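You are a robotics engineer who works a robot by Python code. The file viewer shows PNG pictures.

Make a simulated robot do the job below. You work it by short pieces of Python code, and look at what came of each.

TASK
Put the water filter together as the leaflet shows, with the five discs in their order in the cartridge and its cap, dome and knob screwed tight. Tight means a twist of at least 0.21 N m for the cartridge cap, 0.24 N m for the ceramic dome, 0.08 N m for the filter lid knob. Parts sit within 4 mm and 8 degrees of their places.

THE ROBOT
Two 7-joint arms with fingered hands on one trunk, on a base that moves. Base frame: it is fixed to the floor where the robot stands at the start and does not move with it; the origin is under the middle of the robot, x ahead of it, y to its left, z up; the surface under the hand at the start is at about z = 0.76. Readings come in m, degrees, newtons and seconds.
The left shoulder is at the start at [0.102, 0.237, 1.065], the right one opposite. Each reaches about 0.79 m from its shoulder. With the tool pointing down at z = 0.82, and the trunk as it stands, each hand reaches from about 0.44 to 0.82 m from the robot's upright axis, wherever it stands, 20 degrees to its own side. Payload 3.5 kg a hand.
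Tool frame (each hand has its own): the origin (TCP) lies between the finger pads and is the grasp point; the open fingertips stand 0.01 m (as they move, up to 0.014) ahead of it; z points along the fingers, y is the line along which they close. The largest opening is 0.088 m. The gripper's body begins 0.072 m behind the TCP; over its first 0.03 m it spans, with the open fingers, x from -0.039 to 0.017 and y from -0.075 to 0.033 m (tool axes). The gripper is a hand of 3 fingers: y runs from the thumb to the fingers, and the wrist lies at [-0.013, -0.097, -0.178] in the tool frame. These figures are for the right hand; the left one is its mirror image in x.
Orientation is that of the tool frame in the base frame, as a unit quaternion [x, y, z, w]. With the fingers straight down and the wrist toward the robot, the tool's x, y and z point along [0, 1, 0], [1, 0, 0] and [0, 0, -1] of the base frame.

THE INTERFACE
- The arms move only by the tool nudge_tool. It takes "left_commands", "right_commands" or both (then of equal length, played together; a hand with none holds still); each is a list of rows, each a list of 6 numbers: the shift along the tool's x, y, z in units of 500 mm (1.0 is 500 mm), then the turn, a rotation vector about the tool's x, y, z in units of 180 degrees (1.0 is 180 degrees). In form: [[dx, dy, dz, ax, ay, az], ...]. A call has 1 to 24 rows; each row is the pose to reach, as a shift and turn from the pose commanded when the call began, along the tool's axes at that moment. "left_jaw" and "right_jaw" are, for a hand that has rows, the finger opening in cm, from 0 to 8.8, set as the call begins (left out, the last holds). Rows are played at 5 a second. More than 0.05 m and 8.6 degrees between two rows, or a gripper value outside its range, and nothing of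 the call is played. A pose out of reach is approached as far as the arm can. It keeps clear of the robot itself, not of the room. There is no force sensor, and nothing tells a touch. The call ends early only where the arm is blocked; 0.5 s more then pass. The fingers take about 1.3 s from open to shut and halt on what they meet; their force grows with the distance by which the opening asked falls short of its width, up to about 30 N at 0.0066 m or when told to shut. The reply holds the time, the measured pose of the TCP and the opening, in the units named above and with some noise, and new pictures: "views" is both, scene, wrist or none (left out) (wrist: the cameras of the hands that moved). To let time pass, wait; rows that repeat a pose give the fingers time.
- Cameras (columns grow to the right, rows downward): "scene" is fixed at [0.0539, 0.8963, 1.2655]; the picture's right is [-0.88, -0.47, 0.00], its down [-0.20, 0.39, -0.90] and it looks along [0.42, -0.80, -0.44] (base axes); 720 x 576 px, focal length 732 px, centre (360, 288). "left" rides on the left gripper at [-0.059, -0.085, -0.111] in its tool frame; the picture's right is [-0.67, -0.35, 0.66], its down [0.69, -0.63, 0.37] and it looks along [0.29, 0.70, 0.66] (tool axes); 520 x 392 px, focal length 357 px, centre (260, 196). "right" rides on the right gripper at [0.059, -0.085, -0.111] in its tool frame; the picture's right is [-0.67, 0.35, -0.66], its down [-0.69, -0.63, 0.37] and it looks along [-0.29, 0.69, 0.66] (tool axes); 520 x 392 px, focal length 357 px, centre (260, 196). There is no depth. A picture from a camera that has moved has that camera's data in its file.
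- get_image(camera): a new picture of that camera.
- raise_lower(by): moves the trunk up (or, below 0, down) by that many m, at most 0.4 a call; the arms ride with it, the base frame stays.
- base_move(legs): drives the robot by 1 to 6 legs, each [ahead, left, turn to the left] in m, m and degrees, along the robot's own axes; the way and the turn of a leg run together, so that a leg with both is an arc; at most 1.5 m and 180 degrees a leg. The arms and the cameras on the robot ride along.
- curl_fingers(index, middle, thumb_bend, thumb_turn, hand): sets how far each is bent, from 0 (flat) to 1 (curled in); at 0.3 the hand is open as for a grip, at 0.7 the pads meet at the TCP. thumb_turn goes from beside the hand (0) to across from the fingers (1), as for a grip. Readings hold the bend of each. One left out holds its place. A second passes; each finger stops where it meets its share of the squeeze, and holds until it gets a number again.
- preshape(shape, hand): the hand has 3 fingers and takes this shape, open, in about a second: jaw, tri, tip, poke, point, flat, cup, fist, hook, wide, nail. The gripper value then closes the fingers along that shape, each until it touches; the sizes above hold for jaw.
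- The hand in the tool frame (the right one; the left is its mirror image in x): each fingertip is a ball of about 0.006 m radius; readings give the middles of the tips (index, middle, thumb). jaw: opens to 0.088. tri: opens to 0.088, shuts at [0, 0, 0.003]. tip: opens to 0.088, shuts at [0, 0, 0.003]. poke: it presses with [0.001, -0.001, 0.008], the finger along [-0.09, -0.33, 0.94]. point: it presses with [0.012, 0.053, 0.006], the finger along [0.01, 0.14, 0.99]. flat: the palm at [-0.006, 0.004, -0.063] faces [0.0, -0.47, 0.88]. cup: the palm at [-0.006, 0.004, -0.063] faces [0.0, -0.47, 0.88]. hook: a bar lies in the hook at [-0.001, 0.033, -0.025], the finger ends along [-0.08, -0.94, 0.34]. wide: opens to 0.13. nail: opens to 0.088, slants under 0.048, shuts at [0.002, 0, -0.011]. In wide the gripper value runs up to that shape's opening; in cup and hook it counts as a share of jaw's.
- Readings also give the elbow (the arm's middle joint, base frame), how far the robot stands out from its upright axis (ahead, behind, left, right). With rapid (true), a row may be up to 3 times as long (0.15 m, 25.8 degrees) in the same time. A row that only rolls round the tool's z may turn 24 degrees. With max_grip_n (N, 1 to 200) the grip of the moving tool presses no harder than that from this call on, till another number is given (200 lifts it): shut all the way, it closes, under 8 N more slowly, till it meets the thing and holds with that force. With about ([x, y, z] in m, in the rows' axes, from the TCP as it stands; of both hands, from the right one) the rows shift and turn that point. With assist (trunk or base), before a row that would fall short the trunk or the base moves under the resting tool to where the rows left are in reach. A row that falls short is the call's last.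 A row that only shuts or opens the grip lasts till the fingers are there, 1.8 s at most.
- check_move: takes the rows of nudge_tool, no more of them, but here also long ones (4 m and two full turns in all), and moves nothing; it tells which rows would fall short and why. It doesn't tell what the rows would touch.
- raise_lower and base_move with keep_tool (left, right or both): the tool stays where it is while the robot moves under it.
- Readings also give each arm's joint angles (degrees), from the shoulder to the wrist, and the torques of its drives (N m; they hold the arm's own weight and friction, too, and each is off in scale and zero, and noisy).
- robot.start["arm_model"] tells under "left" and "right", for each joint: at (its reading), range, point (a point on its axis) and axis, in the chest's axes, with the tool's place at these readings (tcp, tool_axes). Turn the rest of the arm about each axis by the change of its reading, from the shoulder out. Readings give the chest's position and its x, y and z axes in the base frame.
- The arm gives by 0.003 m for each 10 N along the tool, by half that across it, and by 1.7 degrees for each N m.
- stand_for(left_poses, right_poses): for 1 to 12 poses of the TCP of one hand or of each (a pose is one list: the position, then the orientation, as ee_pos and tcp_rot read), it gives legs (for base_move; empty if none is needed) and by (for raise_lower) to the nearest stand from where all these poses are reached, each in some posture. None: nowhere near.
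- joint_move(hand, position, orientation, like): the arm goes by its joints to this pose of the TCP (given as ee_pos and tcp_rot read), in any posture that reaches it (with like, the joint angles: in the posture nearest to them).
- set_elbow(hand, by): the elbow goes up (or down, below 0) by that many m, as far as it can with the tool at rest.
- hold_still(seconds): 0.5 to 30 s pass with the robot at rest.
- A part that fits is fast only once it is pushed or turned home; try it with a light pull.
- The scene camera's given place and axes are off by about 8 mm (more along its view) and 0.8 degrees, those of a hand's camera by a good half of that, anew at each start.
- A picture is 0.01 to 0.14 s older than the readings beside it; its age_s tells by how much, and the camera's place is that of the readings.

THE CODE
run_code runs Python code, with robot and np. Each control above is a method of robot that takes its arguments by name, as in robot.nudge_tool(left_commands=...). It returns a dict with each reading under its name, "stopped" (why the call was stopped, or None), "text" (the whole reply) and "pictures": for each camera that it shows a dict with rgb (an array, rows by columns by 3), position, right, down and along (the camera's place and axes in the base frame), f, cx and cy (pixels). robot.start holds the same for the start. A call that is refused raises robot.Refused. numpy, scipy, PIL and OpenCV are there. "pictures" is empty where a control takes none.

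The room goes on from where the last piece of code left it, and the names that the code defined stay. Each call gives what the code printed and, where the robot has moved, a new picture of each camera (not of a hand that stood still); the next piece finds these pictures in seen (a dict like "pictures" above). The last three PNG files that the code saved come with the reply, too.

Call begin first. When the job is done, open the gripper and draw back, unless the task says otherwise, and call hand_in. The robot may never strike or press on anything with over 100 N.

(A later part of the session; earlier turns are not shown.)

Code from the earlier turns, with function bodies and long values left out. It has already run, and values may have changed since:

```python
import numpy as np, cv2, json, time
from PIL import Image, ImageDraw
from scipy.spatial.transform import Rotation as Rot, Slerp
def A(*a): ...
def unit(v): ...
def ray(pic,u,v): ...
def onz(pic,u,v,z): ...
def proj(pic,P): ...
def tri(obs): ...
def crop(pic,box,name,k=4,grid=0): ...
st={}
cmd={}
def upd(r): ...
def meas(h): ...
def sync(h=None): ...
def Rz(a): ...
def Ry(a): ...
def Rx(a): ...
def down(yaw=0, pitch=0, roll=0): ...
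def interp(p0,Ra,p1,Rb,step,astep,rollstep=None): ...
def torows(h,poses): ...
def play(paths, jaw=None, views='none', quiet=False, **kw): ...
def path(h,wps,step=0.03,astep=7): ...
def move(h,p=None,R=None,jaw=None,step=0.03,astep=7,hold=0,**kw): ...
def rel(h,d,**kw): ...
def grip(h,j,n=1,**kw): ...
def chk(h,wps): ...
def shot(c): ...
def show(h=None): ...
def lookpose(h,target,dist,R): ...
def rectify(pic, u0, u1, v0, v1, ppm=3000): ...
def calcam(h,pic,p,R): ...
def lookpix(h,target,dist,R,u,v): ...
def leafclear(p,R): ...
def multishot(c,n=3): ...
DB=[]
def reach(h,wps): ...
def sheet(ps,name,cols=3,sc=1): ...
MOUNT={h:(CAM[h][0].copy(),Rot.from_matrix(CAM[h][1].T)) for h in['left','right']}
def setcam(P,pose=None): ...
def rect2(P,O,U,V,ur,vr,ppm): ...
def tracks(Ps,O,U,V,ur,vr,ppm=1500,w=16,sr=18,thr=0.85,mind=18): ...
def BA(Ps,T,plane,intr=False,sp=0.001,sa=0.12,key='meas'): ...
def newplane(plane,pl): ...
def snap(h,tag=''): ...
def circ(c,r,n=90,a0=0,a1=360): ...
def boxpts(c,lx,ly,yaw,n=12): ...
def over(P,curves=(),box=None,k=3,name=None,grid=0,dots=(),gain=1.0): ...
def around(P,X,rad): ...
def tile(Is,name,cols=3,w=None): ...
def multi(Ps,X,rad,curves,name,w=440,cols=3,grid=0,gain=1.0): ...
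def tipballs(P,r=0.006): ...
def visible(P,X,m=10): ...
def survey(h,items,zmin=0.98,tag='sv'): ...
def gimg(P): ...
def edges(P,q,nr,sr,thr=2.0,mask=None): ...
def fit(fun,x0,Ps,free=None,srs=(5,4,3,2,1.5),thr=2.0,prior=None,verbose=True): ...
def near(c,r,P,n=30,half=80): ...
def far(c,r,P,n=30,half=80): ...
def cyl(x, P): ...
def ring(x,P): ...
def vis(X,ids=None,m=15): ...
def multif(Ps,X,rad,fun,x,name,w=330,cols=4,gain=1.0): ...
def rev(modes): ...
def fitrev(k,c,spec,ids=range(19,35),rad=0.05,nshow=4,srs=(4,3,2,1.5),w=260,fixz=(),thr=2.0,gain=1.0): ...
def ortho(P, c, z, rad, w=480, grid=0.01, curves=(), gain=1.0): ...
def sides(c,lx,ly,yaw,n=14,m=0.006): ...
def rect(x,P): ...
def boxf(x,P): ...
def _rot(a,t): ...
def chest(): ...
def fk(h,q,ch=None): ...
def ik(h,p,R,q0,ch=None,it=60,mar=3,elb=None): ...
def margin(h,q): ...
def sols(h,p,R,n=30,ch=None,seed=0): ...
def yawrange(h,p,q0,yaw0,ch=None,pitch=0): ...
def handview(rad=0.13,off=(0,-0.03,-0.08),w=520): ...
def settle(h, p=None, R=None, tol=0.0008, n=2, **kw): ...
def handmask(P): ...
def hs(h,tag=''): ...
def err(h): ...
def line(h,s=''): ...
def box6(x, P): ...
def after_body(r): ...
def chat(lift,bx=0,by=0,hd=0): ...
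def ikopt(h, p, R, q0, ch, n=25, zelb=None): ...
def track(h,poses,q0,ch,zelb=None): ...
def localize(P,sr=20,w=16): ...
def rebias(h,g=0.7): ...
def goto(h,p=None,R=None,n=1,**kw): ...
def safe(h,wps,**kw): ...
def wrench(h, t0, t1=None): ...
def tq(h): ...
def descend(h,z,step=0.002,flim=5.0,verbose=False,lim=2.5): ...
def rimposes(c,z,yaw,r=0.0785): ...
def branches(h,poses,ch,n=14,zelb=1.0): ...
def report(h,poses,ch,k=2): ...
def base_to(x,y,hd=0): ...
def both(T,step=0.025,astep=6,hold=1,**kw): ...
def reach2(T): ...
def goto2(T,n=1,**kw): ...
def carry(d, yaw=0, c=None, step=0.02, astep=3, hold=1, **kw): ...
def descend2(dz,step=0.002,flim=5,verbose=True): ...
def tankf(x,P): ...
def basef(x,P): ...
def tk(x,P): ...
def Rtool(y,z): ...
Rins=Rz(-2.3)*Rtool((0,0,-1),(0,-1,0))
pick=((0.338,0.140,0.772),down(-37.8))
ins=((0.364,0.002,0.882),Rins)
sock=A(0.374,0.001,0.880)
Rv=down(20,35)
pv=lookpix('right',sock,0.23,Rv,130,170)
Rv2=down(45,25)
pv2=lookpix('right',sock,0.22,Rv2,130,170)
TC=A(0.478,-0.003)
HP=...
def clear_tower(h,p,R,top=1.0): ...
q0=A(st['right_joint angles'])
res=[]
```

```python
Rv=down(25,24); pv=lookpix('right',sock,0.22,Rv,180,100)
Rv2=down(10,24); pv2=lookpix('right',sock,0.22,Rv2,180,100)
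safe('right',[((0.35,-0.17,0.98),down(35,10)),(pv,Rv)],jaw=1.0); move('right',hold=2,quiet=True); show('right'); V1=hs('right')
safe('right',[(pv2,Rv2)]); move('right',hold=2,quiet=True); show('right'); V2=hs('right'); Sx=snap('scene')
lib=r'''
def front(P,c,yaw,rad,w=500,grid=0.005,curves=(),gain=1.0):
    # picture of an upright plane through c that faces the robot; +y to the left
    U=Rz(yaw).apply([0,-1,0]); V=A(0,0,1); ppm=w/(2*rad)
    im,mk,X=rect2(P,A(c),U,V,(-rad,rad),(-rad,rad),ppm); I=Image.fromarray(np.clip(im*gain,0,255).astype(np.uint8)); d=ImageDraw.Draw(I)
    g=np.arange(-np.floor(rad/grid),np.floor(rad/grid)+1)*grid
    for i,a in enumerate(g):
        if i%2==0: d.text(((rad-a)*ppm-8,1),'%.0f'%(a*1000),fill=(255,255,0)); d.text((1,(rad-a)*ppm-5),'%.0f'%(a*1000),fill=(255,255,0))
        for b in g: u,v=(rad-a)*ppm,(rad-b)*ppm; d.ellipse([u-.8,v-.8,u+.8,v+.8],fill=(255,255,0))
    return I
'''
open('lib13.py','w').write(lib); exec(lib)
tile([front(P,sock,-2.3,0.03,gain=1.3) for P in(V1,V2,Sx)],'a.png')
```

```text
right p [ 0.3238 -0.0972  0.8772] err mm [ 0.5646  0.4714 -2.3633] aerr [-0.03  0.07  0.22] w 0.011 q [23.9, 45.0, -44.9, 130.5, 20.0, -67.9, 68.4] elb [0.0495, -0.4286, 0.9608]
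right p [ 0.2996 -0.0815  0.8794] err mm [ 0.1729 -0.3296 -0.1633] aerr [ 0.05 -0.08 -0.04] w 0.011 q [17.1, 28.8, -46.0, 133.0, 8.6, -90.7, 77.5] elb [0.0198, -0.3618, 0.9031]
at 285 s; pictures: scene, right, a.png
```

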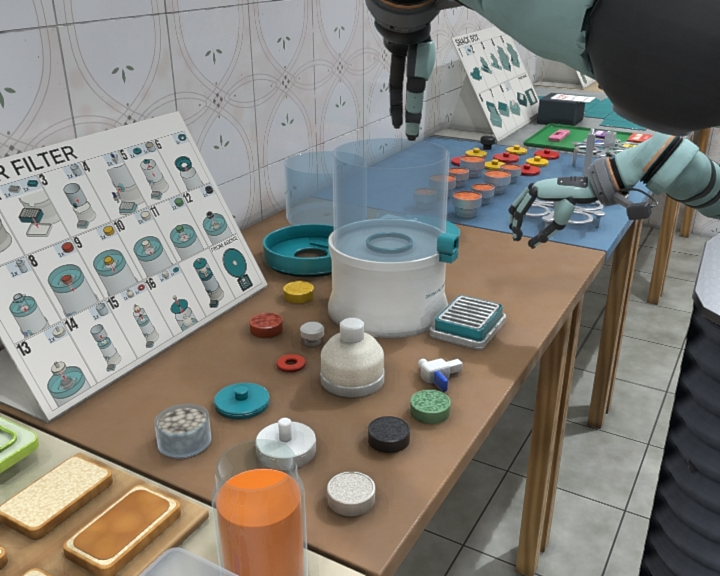

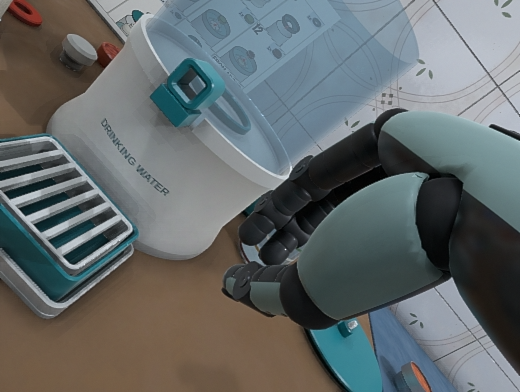

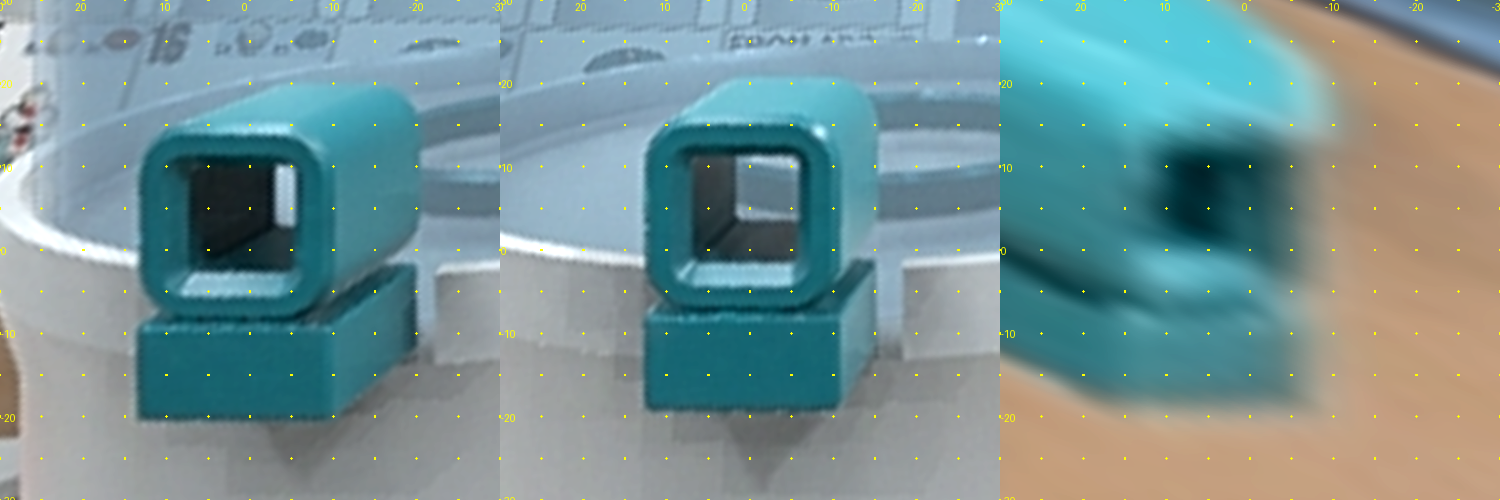

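```python
HOLE=A(0.3725,0.0016,0.884)
upd(robot.preshape(shape='tip',hand='left'))
Rp=down(-37.8)
safe('left',[((0.338,0.16,0.93),Rp)],jaw=3.6); show('left')
goto('left',(0.338,0.141,0.815),Rp); show('left'); print(st['left_fingertips'])
P=hs('left'); Sx=snap('scene')
tile([ortho(P,(0.338,0.14),0.779,0.045,w=600),ortho(P,(0.338,0.14),0.775,0.045,w=600),over(P,tipballs(P),k=1),crop(Sx,(370,260,520,400),None,4)],'a.png',2)
```

```text
left p [0.3394 0.1592 0.9284] err mm [ 1.4 -0.8 -1.6] aerr [ 0.26 -0.    0.11] w 0.036 q [59.2, 70.1, -60.0, 125.1, 74.4, -63.8, 54.2] elb [0.1288, 0.4792, 1.1376]
left p [0.3382 0.1415 0.816 ] err mm [0.2 0.5 1. ] aerr [-0.31 -0.15  0.11] w 0.036 q [47.5, 58.3, -63.9, 114.9, 54.6, -56.3, 52.5] elb [0.1258, 0.454, 1.0556]
[[0.0, 0.0242, 0.0029], [0.0073, -0.0027, -0.0398], [-0.0003, -0.0242, 0.0022]]
at 290 s; pictures: scene, left, a.png
```

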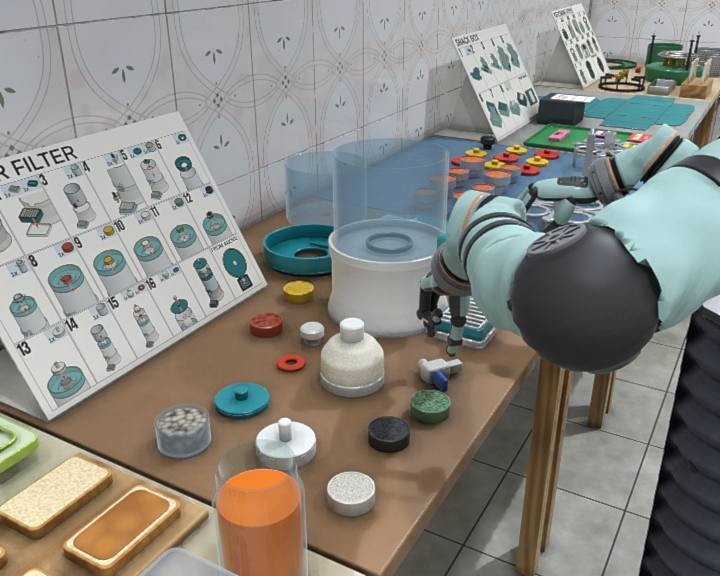

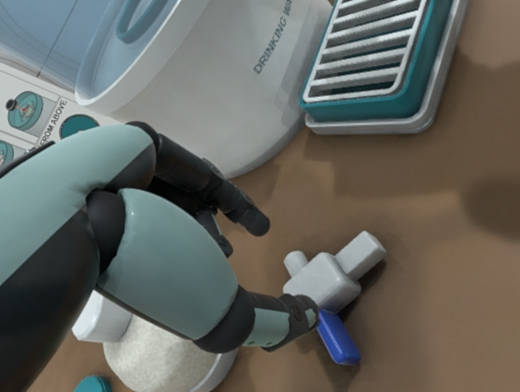

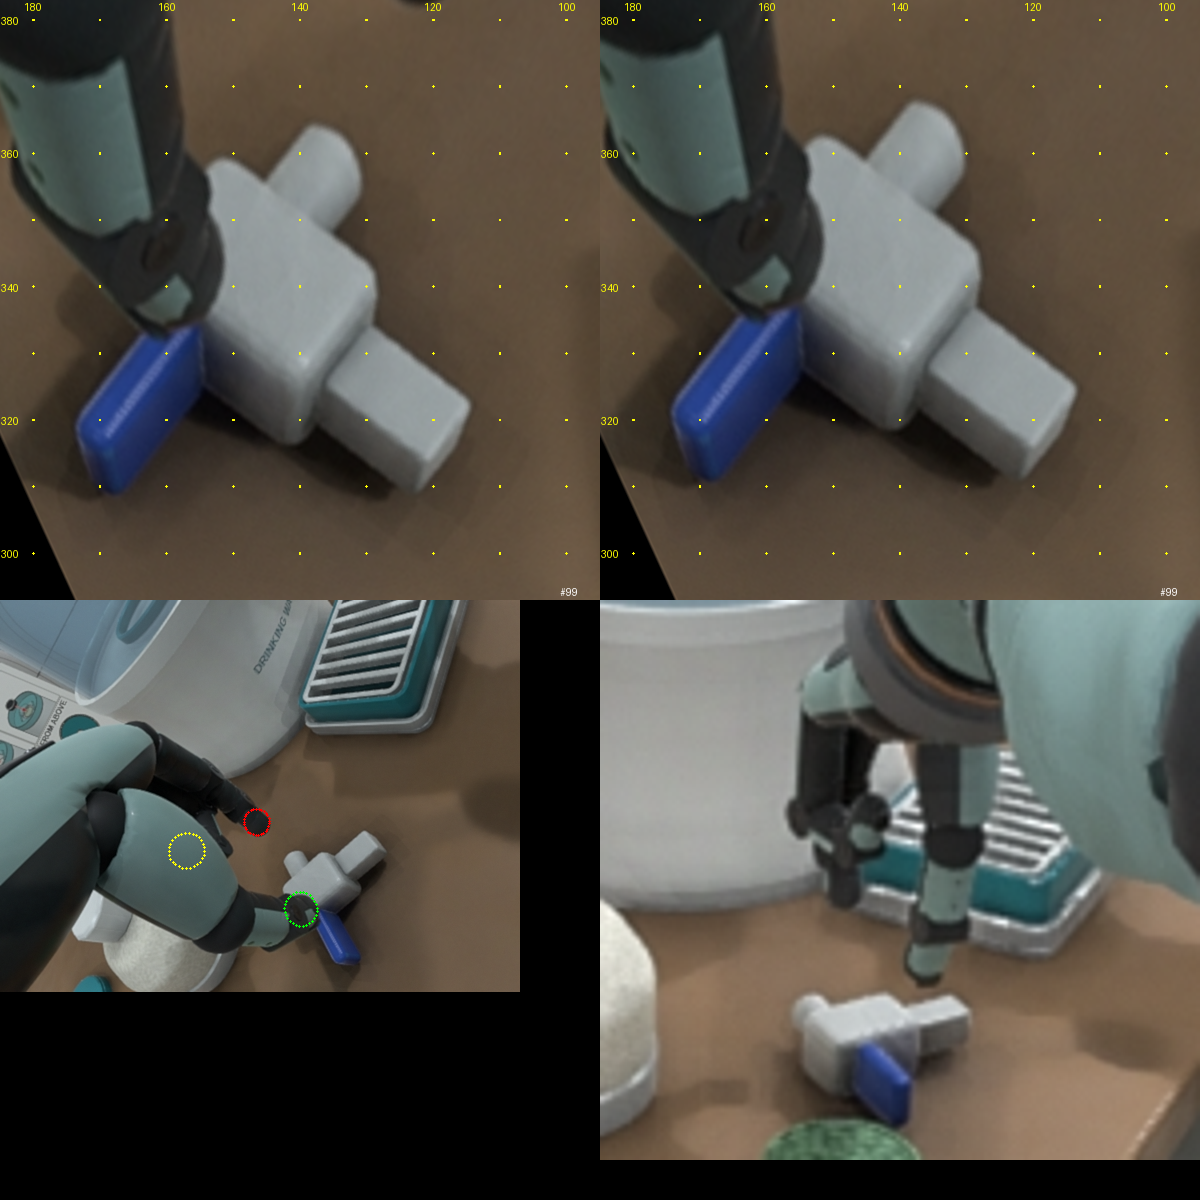

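```python
Rp=down(-38.6)
goto('left',(0.3372,0.1384,0.792),Rp,jaw=3.2,step=0.012,n=2); show('left')
ok=descend('left',0.7718,step=0.004,verbose=True)
Pa=hs('left')
if ok:
    grip('left',0,3,max_grip_n=18); line('left'); print(st['left_fingertips']); Pb=hs('left')
    rel('left',(0,0,0.03),step=0.008,hold=2); line('left'); print(st['left_fingertips']); Pc=hs('left')
    tile([over(P,tipballs(P),(200,170,400,350),3) for P in(Pa,Pb,Pc)],'a.png',3,w=520)
```

```text
left p [0.3373 0.1388 0.7925] err mm [0.1 0.4 0.5] aerr [-0.21 -0.1   0.14] w 0.031 q [45.8, 56.0, -64.9, 111.6, 51.9, -53.6, 50.2] elb [0.1245, 0.448, 1.0448]
  z 0.7880 e [ 0.3 -0.9  0.1] a [-0.26  0.    0.04] F [-0. -0. -0.] T [-0. -0. -0.] w 0.031
  z 0.7840 e [ 1.6 -0.3  0. ] a [-0.36 -0.05  0.14] F [-0.6  0.6  0.6] T [-0.07 -0.12  0.  ] w 0.031
  z 0.7800 e [ 1.3 -0.1  0.2] a [-0.26  0.    0.14] F [-0.1  0.3  0.2] T [-0.03 -0.02  0.01] w 0.031
  z 0.7760 e [-0.2 -0.3 -0.4] a [-0.41  0.06  0.14] F [ 0.2 -0.3  0.3] T [0.05 0.1  0.  ] w 0.031
  z 0.7720 e [ 0.7 -0.5 -0.4] a [-0.36 -0.05  0.14] F [ 1.3  0.1 -0.7] T [-0.06  0.18 -0.15] w 0.031
  z 0.7718 e [ 0.6 -0.7 -0.6] a [-0.36 -0.05  0.14] F [-0.7 -0.1  0.7] T [ 0.06 -0.15  0.12] w 0.031
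 l cmd [0.3372 0.1384 0.7718] e [ 0.6 -0.7 -0.6] a [-0.36 -0.05  0.14] w 0.0166 tq [11.12, 3.48, 7.16, 3.48, -0.12, 0.15, -0.01]
[[-0.0036, 0.0136, 0.003], [0.0072, -0.0028, -0.0449], [0.0006, -0.0157, 0.0022]]
 l cmd [0.3372 0.1384 0.8018] e [-0.7 -0.2 -0.7] a [-0.36 -0.05  0.14] w 0.0163 tq [11.62, 3.97, 7.3, 2.78, -0.14, 0.19, -0.04]
[[-0.0022, 0.013, 0.0045], [0.0078, -0.0029, -0.0486], [0.0006, -0.015, 0.0016]]
at 299 s; pictures: scene, left, a.png
```

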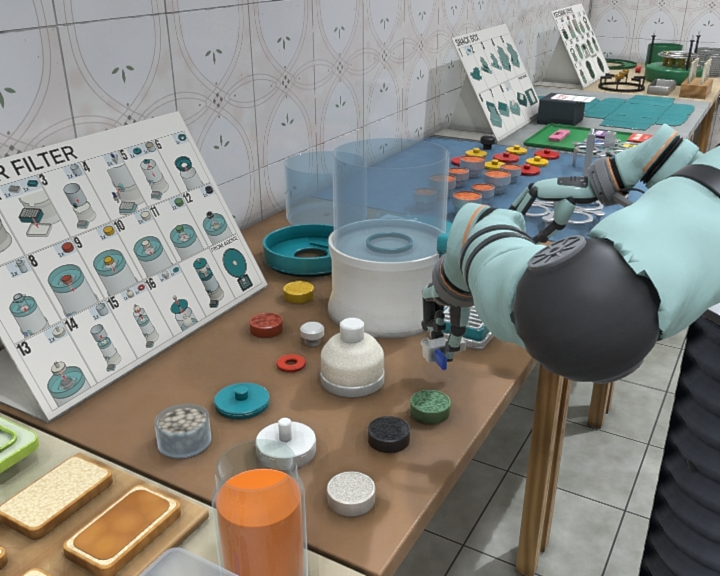

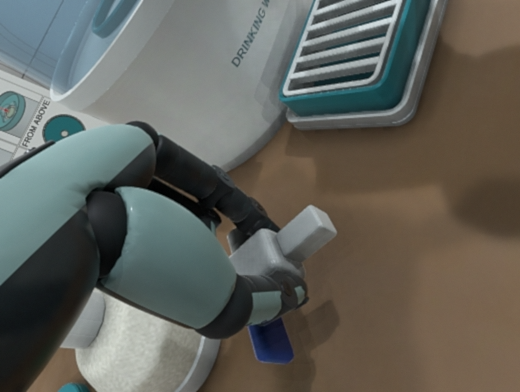

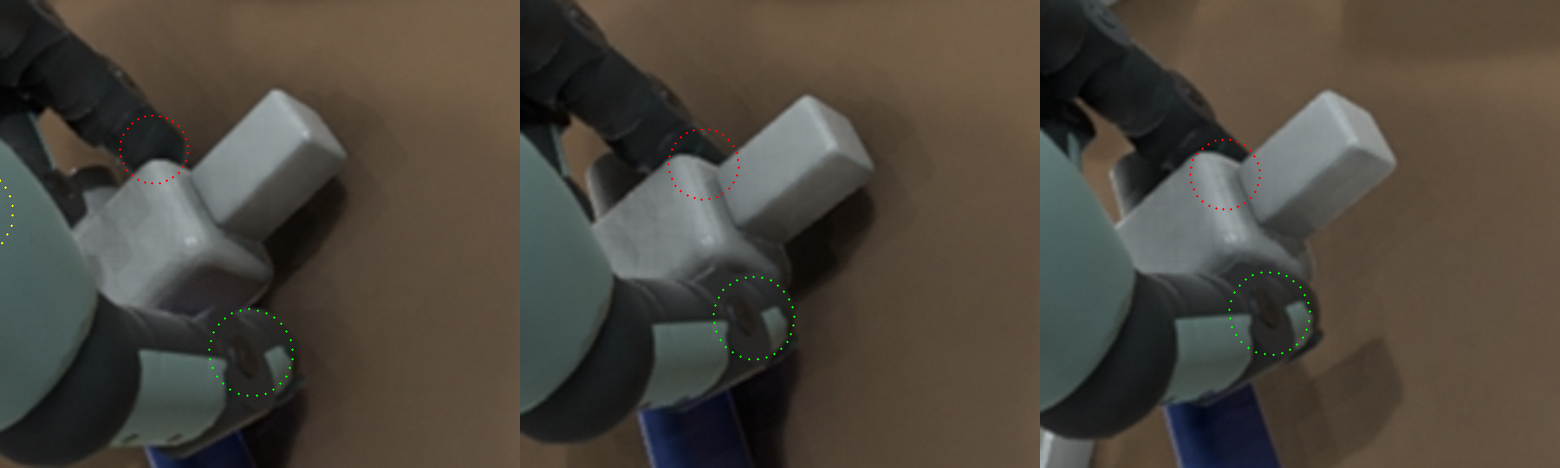

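```python
Rins=Rz(-2.5)*Rtool((0,0,-1),(0,-1,0)); ax=Rz(-2.5).apply([1,0,0]); sx=Rz(-2.5).apply([0,1,0])
pre=HOLE-ax*0.050+sx*0.003
W=[((0.33,0.16,0.93),Rp),((0.32,0.06,0.93),Rins),(pre+A(0,0.01,0.01),Rins)]
print(chk('left',W))
safe('left',W,astep=6); show('left')
goto('left',pre,Rins); show('left'); print(st['left_fingertips'])
Pl=hs('left'); Pr=hs('right'); Sx=snap('scene')
X=pre+ax*0.02
tile([over(P,[],around(P,X,0.04),k).resize((700,700),Image.BICUBIC) for P,k in((Pl,3),(Pr,5))],'a.png',2)
```

```text
every row is in reach
left fingertips at the last pose, as now bent (base frame): [[0.325, 0.013, 0.881], [0.317, 0.066, 0.896], [0.322, 0.015, 0.909]]
left p [0.3212 0.0169 0.8947] err mm [-1.4784  0.1219  0.7   ] aerr [ 0.24 -0.09 -0.34] w 0.0164 q [56.9, 53.5, -70.2, 103.6, 120.7, -41.8, 133.9] elb [0.1662, 0.4254, 1.0721]
left p [0.3226 0.0086 0.8854] err mm [-0.0784  1.8219  1.4   ] aerr [ 0.16 -0.    0.07] w 0.0164 q [56.8, 51.6, -71.1, 102.2, 118.8, -40.4, 134.4] elb [0.1672, 0.4179, 1.062]
[[-0.0022, 0.013, 0.0045], [0.0078, -0.0029, -0.0486], [-0.0023, -0.0146, 0.0024]]
at 307 s; pictures: scene, left, a.png
```

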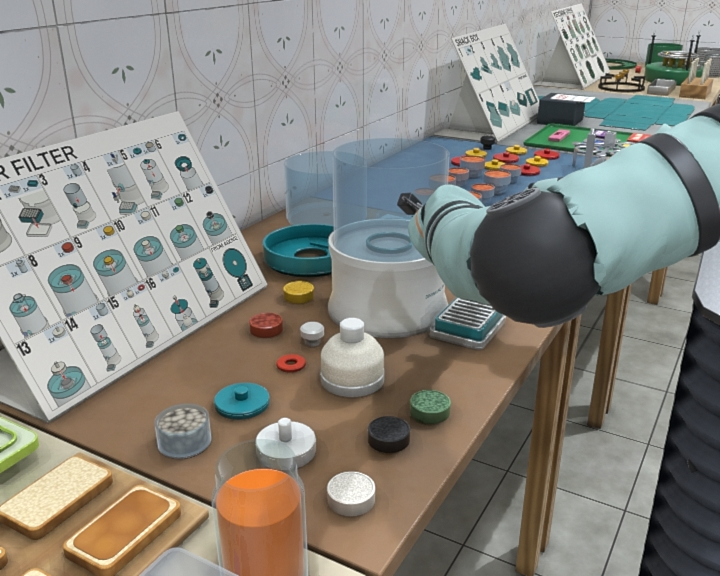

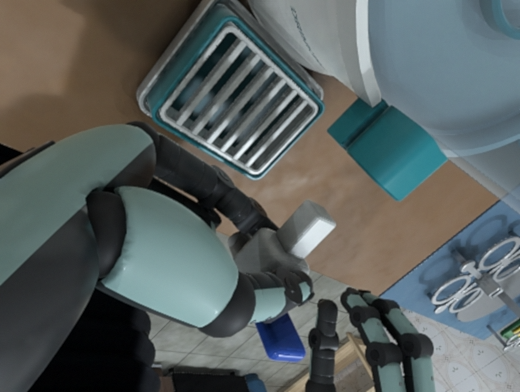

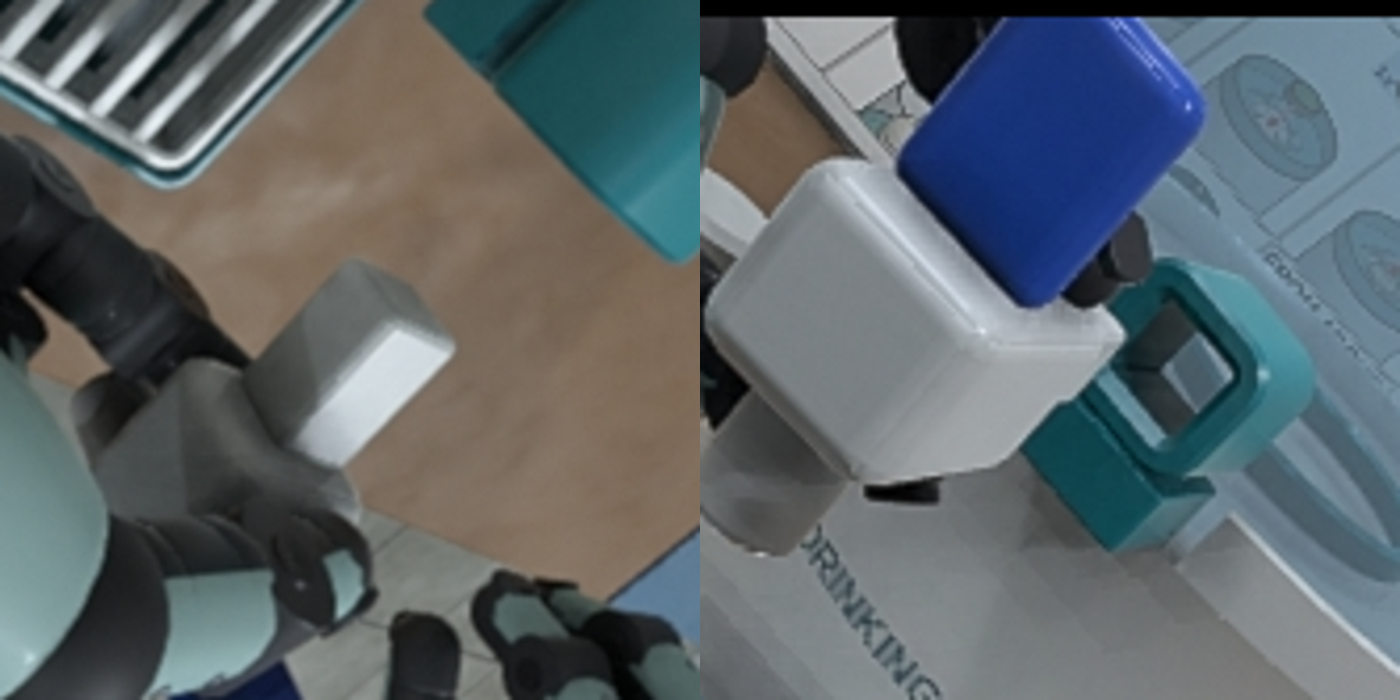

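```python
Pr0=Pr
X=pre+ax*0.02
Rs=down(88,25); ps=lookpix('right',X,0.23,Rs,100,200); print(ps,clear_tower('right',ps,Rs))
W=[((0.32,-0.14,0.93),down(45,20)),(ps,Rs)]; print(chk('right',W))
safe('right',W); move('right',hold=2,quiet=True); show('right')
Pl=hs('left'); Pr=hs('right')
lib=r'''
import itertools
TAP=[(A(0,0,0),A(.015,.010,.010),.0025),(A(.0245,0,0),A(.010,.006,.006),.001),(A(-.007,0,.022),A(.003,.008,.012),.002)]
def tappose(x): return A(x[:3]),Rot.from_rotvec(np.radians(x[3:6]))
def tapmodel(xv):
    cv_,Rv=tappose(xv); cache={}
    def pts(c,R,cam,spec):
        bc,hs_,r,i,j,k,sj,sk,t=spec; L_=np.zeros((len(t),3)); L_[:,i]=t*(hs_[i]-r); L_[:,j]=sj*(hs_[j]-r); L_[:,k]=sk*(hs_[k]-r)
        X=c+R.apply(bc+L_); e_=R.apply(np.eye(3)[i]); n=unit(np.cross(e_,X.mean(0)-cam)); o=np.zeros(3); o[j]=sj;o[k]=sk
        return X+n*np.sign(n@R.apply(o))*r
    def f(x,P):
        cam=P['position']
        if P['id'] not in cache:
            cl=Rv.inv().apply(cam-cv_); specs=[]
            hulls=[cv2.convexHull(proj(P,cv_+Rv.apply(bc+hs_*np.array(list(itertools.product([-1,1],repeat=3))))).astype(np.float32)) for bc,hs_,r in TAP]
            for b,(bc,hs_,r) in enumerate(TAP):
                for i in range(3):
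                    j,k=[a for a in range(3) if a!=i]
                    for sj in(-1,1):
                        for sk in(-1,1):
                            if (sj*(cl[j]-bc[j])>hs_[j]-r)==(sk*(cl[k]-bc[k])>hs_[k]-r): continue
                            t=np.linspace(-.85,.85,max(4,int(hs_[i]*1400))); sp=[bc,hs_,r,i,j,k,sj,sk,t]; q=proj(P,pts(cv_,Rv,cam,sp))
                            keep=np.array([all(cv2.pointPolygonTest(H_,(float(u),float(v)),True)<-1 for bb,H_ in enumerate(hulls) if bb!=b) for u,v in q])
                            if keep.sum()>=3: sp[-1]=t[keep]; specs.append(sp)
            cache[P['id']]=specs
        c,R=tappose(x); return [pts(c,R,cam,sp) for sp in cache[P['id']]]
    return f
def fittap(x,Ps,srs=((7,5,4),(3,2,1.5))):
    for s_ in srs: f=tapmodel(x); x=fit(f,x,Ps,srs=s_)
    return x,tapmodel(x)
'''
open('lib14.py','w').write(lib); exec(lib)
p,R=meas('left'); x0=np.r_[p-ax*0.008-sx*0.0025,0,0,-2.5]
xt,f=fittap(x0,[Pl,Pr,Pr0]); multif([Pl,Pr,Pr0],X-ax*0.015,0.045,f,xt,'a.png',w=520)
```

```text
[ 0.3996 -0.0599  0.9528] -0.00664637638476287
every row is in reach
right fingertips at the last pose, as now bent (base frame): [[0.396, -0.048, 0.953], [0.41, -0.049, 0.953], [0.4, -0.07, 0.944]]
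right p [ 0.3999 -0.0611  0.9543] err mm [ 0.2549 -1.2177  1.5456] aerr [ 0.54 -0.22  0.31] w 0.0113 q [59.2, 49.0, -50.7, 88.0, 137.3, -59.7, -46.1] elb [0.1827, -0.4071, 1.0757]
   n 308 med 0.69 [ 0.3172  0.0073  0.8847  0.0612 -2.4055 -1.2173]
   n 260 med 0.42 [ 0.3171  0.0071  0.8849 -1.0032 -2.3293 -0.993 ]
at 311 s; pictures: scene, right, left, a.png
```

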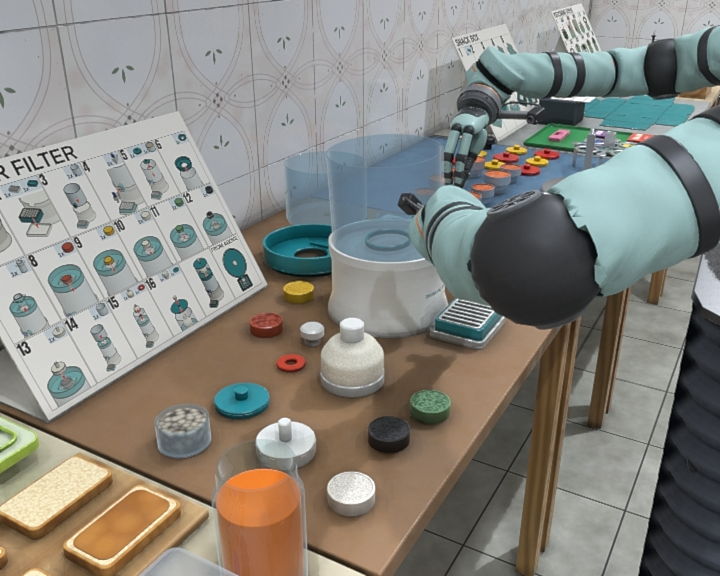

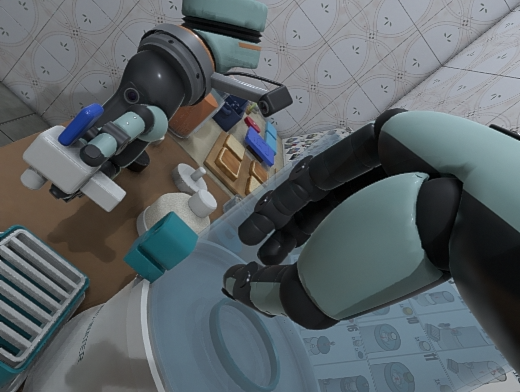

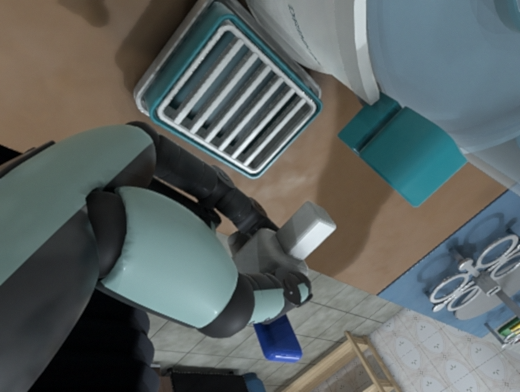

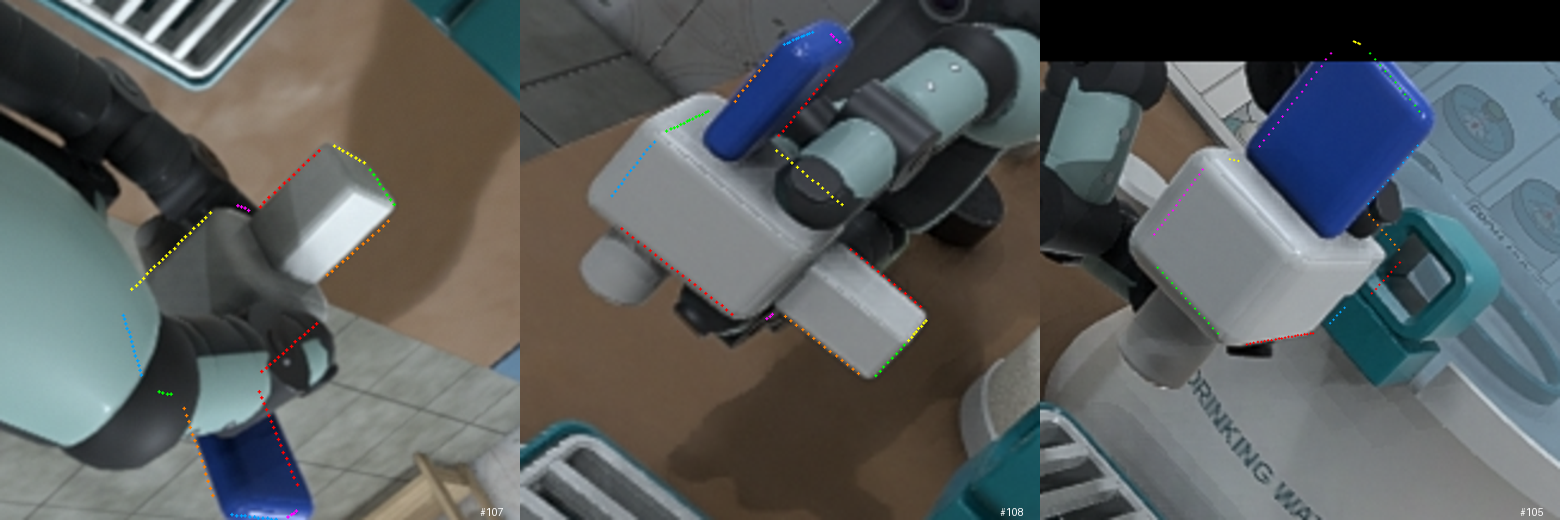

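```python
rel('right',(-0.012,-0.010,0),step=0.002,hold=2,quiet=True)
rel('right',(-0.018,-0.025,0),step=0.006,hold=3,quiet=True)
print(clear_tower('right',*cmd['right']))
Pl=hs('left'); Pr=hs('right'); Sx=snap('scene')
def sockm(c,yaw):
    Rm=Rz(yaw); sq=lambda a,s_:[c+Rm.apply(np.c_[np.full(12,a),np.linspace(p[0],q[0],12),np.linspace(p[1],q[1],12)]*1.0) for p,q in[((-s_,-s_),(s_,-s_)),((s_,-s_),(s_,s_)),((s_,s_),(-s_,s_)),((-s_,s_),(-s_,-s_))]]
    return [np.vstack(sq(0,0.0115)),np.vstack(sq(0.022,0.0115)),np.vstack(sq(0,0.0085))]
tw=[circ((0.4794,-0.0037,0.9997),0.08),circ((0.477,-0.0022,0.8675),0.0342),circ((0.4795,-0.0033,0.871),0.0872)]
tile([over(Sx,tw,(310,120,490,290),4),over(Pr,sockm(HOLE,-2.5)+tw,(0,80,260,330),3),over(Pl,sockm(HOLE,-2.5)+tw,(260,0,520,250),3)],'a.png',3,w=520)
```

```text
0.03450559510651101
at 316 s; pictures: scene, right, left, a.png
```

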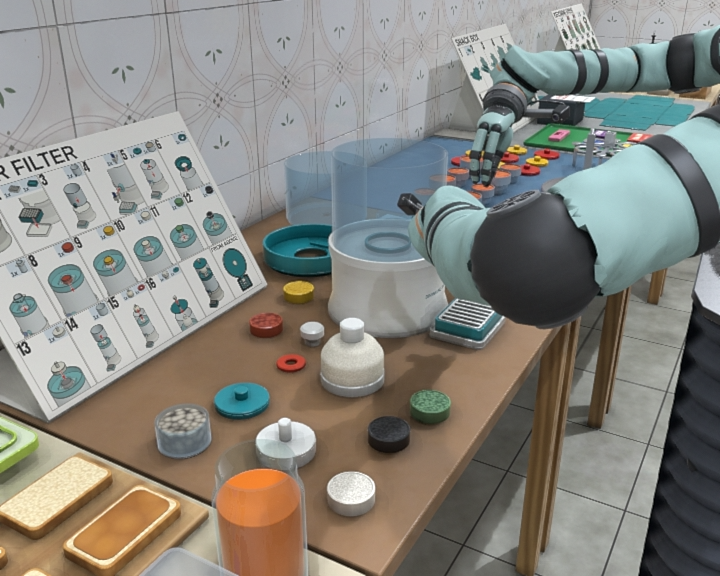

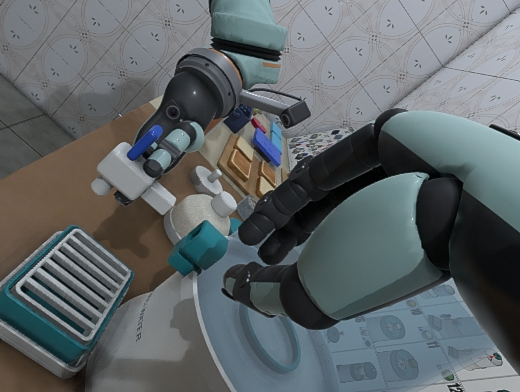

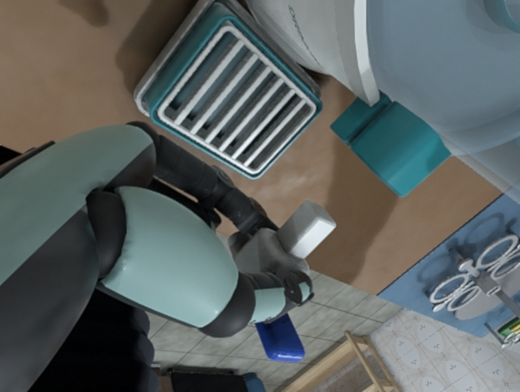

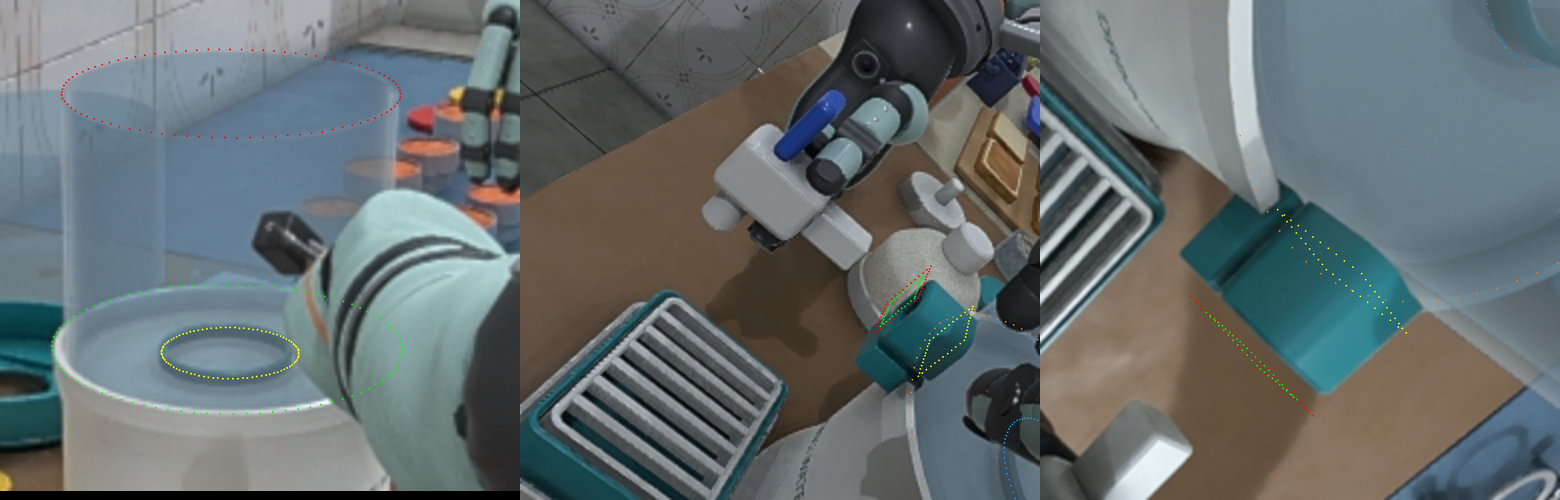

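```python
lib=r'''
def rbox(c,h,r,axis=None,n=5):
    # rounded box as a point cloud; axis: only the edges along it are round
    h=A(h); out=[]; a=np.linspace(0,np.pi/2,n)
    for sg in itertools.product([-1,1],repeat=3):
        if axis is None: d=np.array([(np.cos(t)*np.cos(f),np.sin(t)*np.cos(f),np.sin(f)) for t in a for f in a]); out.append((h-r+r*d)*sg)
        else:
            j,k=[i for i in range(3) if i!=axis]; d=np.zeros((n,3)); d[:,j]=h[j]-r+r*np.cos(a); d[:,k]=h[k]-r+r*np.sin(a); d[:,axis]=h[axis]; out.append(d*sg)
    return A(c)+np.vstack(out)
def rcyl(r,z0,z1,n=48): return np.vstack([circ((0,0,z0),r,n+1)[:-1],circ((0,0,z1),r,n+1)[:-1]])
def silmodel(cloud,xv,skip=(),keepf=None):
    cache={}
    def f(x,P):
        if P['id'] not in cache:
            Cs=cloud(xv); Q=[proj(P,C).astype(np.float32) for C in Cs]; Hs=[cv2.convexHull(q,returnPoints=False)[:,0] for q in Q]; sp=[]
            for b,(q,H_) in enumerate(zip(Q,Hs)):
                if b in skip: continue
                H2_=np.r_[H_,H_[0]]; L_=np.r_[0,np.cumsum(np.linalg.norm(np.diff(q[H2_],axis=0),axis=1))]; s_=np.arange(0,L_[-1],2.0)
                i=np.clip(np.searchsorted(L_,s_,'right')-1,0,len(H_)-1); t=(s_-L_[i])/(L_[i+1]-L_[i]+1e-9); a,c=H2_[i],H2_[i+1]
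                pq=q[a]*(1-t[:,None])+q[c]*t[:,None]
                keep=np.array([all(cv2.pointPolygonTest(Q[bb][Hs[bb]],(float(u),float(v)),True)<-1.5 for bb in range(len(Q)) if bb!=b) for u,v in pq])
                if keepf is not None: keep&=keepf(Cs[b][a]*(1-t[:,None])+Cs[b][c]*t[:,None],P)
                for run in np.split(np.arange(len(keep)),np.where(np.diff(keep))[0]+1):
                    if keep[run[0]] and len(run)>=3: sp.append((b,a[run],c[run],t[run,None]))
            cache[P['id']]=sp
        Cs=cloud(x); return [Cs[b][a]*(1-t)+Cs[b][c]*t for b,a,c,t in cache[P['id']]]
    return f
def fitsil(cloud,x,Ps,free=None,srs=((7,5),(4,3),(2,1.5)),prior=None,**kw):
    for i,s_ in enumerate(srs): x=fit(silmodel(cloud,np.array(x),**kw),x,Ps,free=free,srs=s_,prior=prior,verbose=i==len(srs)-1)
    return x,silmodel(cloud,np.array(x),**kw)
def tapcloud(x):  # pose of the peg's root; body length, half height, half width, lever place, lever top
    c,R=tappose(x); L_,hh,hw,la,lt=x[6:11]
    parts=[rbox((-L_/2,0,0),(L_/2,hw,hh),.0025,n=3),rbox((0.009,0,0),(0.010,.006,.006),.001,n=2),rbox((la,0,(lt+hh)/2),(.003,.008,(lt-hh)/2+0.001),.002,n=3),rcyl(0.006,-0.024,-0.01,16)+A(-0.0235,0,0)]
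    return [c+R.apply(p) for p in parts]
def sockcloud(x): # centre of the face, yaw
    R=Rz(x[3]); return [A(x[:3])+R.apply(p) for p in(rbox((0.0125,0,0),(0.0125,.0115,.0115),.0045,axis=0),rbox((0.0125,0,-0.0175),(0.0125,.0115,.006),.0005,axis=0,n=2))]
def sockkeep(X,P): return X[:,0]<0.393
'''
open('lib15.py','w').write(lib); exec(lib)
xs0,f=fitsil(sockcloud,np.r_[HOLE,-2.5],[V1,V2],keepf=sockkeep); I=multif([V1,V2],HOLE,0.03,f,xs0,None,w=390)
xs,f=fitsil(sockcloud,np.r_[HOLE+A(0.003,0,0),-2.5],[Pl,Pr],keepf=sockkeep); I+=multif([Pl,Pr],HOLE,0.03,f,xs,None,w=390)
x0=np.r_[xt[:3]+ax*0.015,xt[3:],0.032,0.010,0.010,-0.022,0.034]
xtp,f=fitsil(tapcloud,x0,[Pl,Pr,DB[108],Pr0],prior=[1,1,1,10,10,10,.002,.001,.001,.002,.002]); I+=multif([Pl,Pr,DB[108],Pr0],xtp[:3]-ax*0.008,0.04,f,xtp,None,w=390)
tile(I,'a.png',4)
```

```text
n 104 med 0.17 [ 0.3723  0.0016  0.8839 -1.5055]
   n 126 med 0.31 [ 0.3761  0.0001  0.8834 -3.4848]
   n 498 med 0.36 [ 0.3324  0.0075  0.885   0.0292 -1.6517 -0.525   0.0338  0.0102  0.0105 -0.0226  0.0346]
at 316 s; pictures: a.png
```

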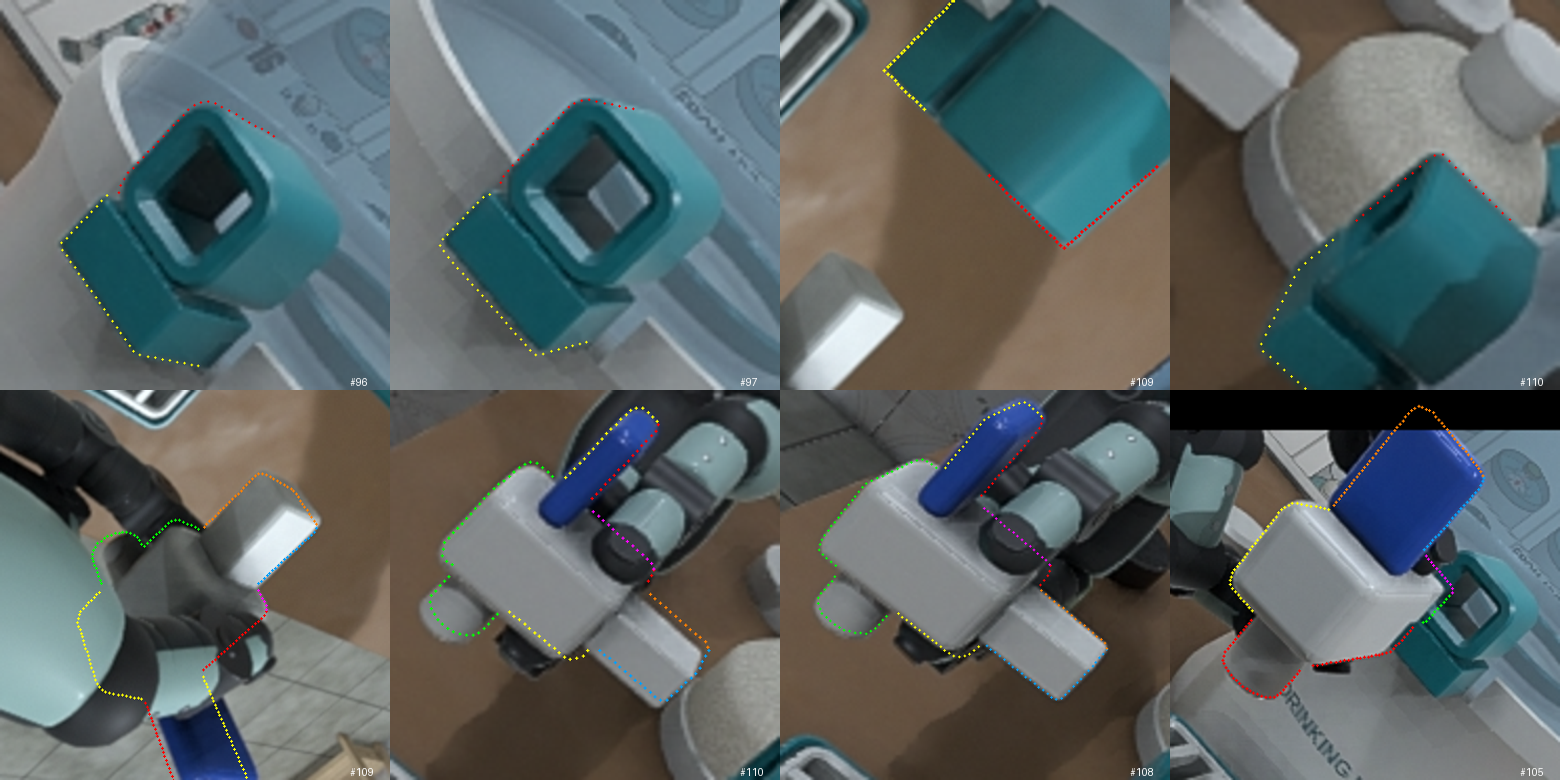

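```python
TD=xtp[6:].copy()
def aim_tap(xtp,xs,gap,rot=1.0,yaw=-2.8):
    c,Rt_=tappose(xtp); Rd=Rz(yaw); dR=Rot.from_rotvec((Rd*Rt_.inv()).as_rotvec()*rot); a=Rd.apply([1,0,0])
    tip=c+Rt_.apply([0.019,0,0]); tipd=xs[:3]-a*gap
    p,R=cmd['left']; return tipd+dR.apply(p-tip),dR*R
def look_tap(xg,xs,name='a.png',fs=True):
    Pl=hs('left'); Pr=hs('right')
    if fs: xs,f1=fitsil(sockcloud,xs,[Pl,Pr],free=[0,1,2],keepf=sockkeep,srs=((4,3),(2,1.5)))
    else: f1=silmodel(sockcloud,xs,keepf=sockkeep)
    xg,f2=fitsil(tapcloud,xg,[Pl,Pr],free=range(6),srs=((5,4),(3,2),(2,1.5)),prior=[1,1,1,1.5,1.5,1.5]+[1]*5)
    c,Rt_=tappose(xg); tip=c+Rt_.apply([0.019,0,0]); print('tip-hole (along, left, up) mm',(Rz(2.8).apply(tip-xs[:3])*1000).round(1),'rot',xg[3:6].round(1))
    tile([over(P,f1(xs,P)+f2(xg,P),around(P,xs[:3]-ax*0.015,0.04),5).resize((700,700),Image.LANCZOS) for P in(Pl,Pr)],name,2)
    return xg,xs
def moved(xg,old):
    p0,R0_=old; p1,R1=cmd['left']; dR=R1*R0_.inv(); c,Rt_=tappose(xg)
    return np.r_[p1+dR.apply(c-p0),np.degrees((dR*Rt_).as_rotvec()),xg[6:]]
xs[3]=-2.8
xg,xs=look_tap(xtp,xs)
old=cmd['left']; p,R=aim_tap(xg,xs,0.004); move('left',p,R,step=0.006,hold=2); xg=moved(xg,old)
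xg,xs=look_tap(xg,xs)
```

```text
n 128 med 0.31 [ 0.3762  0.      0.8834 -2.8   ]
   n 251 med 0.34 [ 0.3319  0.0052  0.8842 -3.4352 -0.0288  3.8196  0.0338  0.0102  0.0105 -0.0226  0.0346]
tip-hole (along, left, up) mm [-25.6   5.2   0.8] rot [-3.4 -0.   3.8]
   n 120 med 0.18 [ 0.3765  0.0003  0.8832 -2.8   ]
   n 247 med 0.32 [ 0.3538  0.0019  0.8836 -0.9804  1.2473 -2.8056  0.0338  0.0102  0.0105 -0.0226  0.0346]
tip-hole (along, left, up) mm [-3.8  0.5  0. ] rot [-1.   1.2 -2.8]
at 317 s; pictures: scene, left, a.png
```

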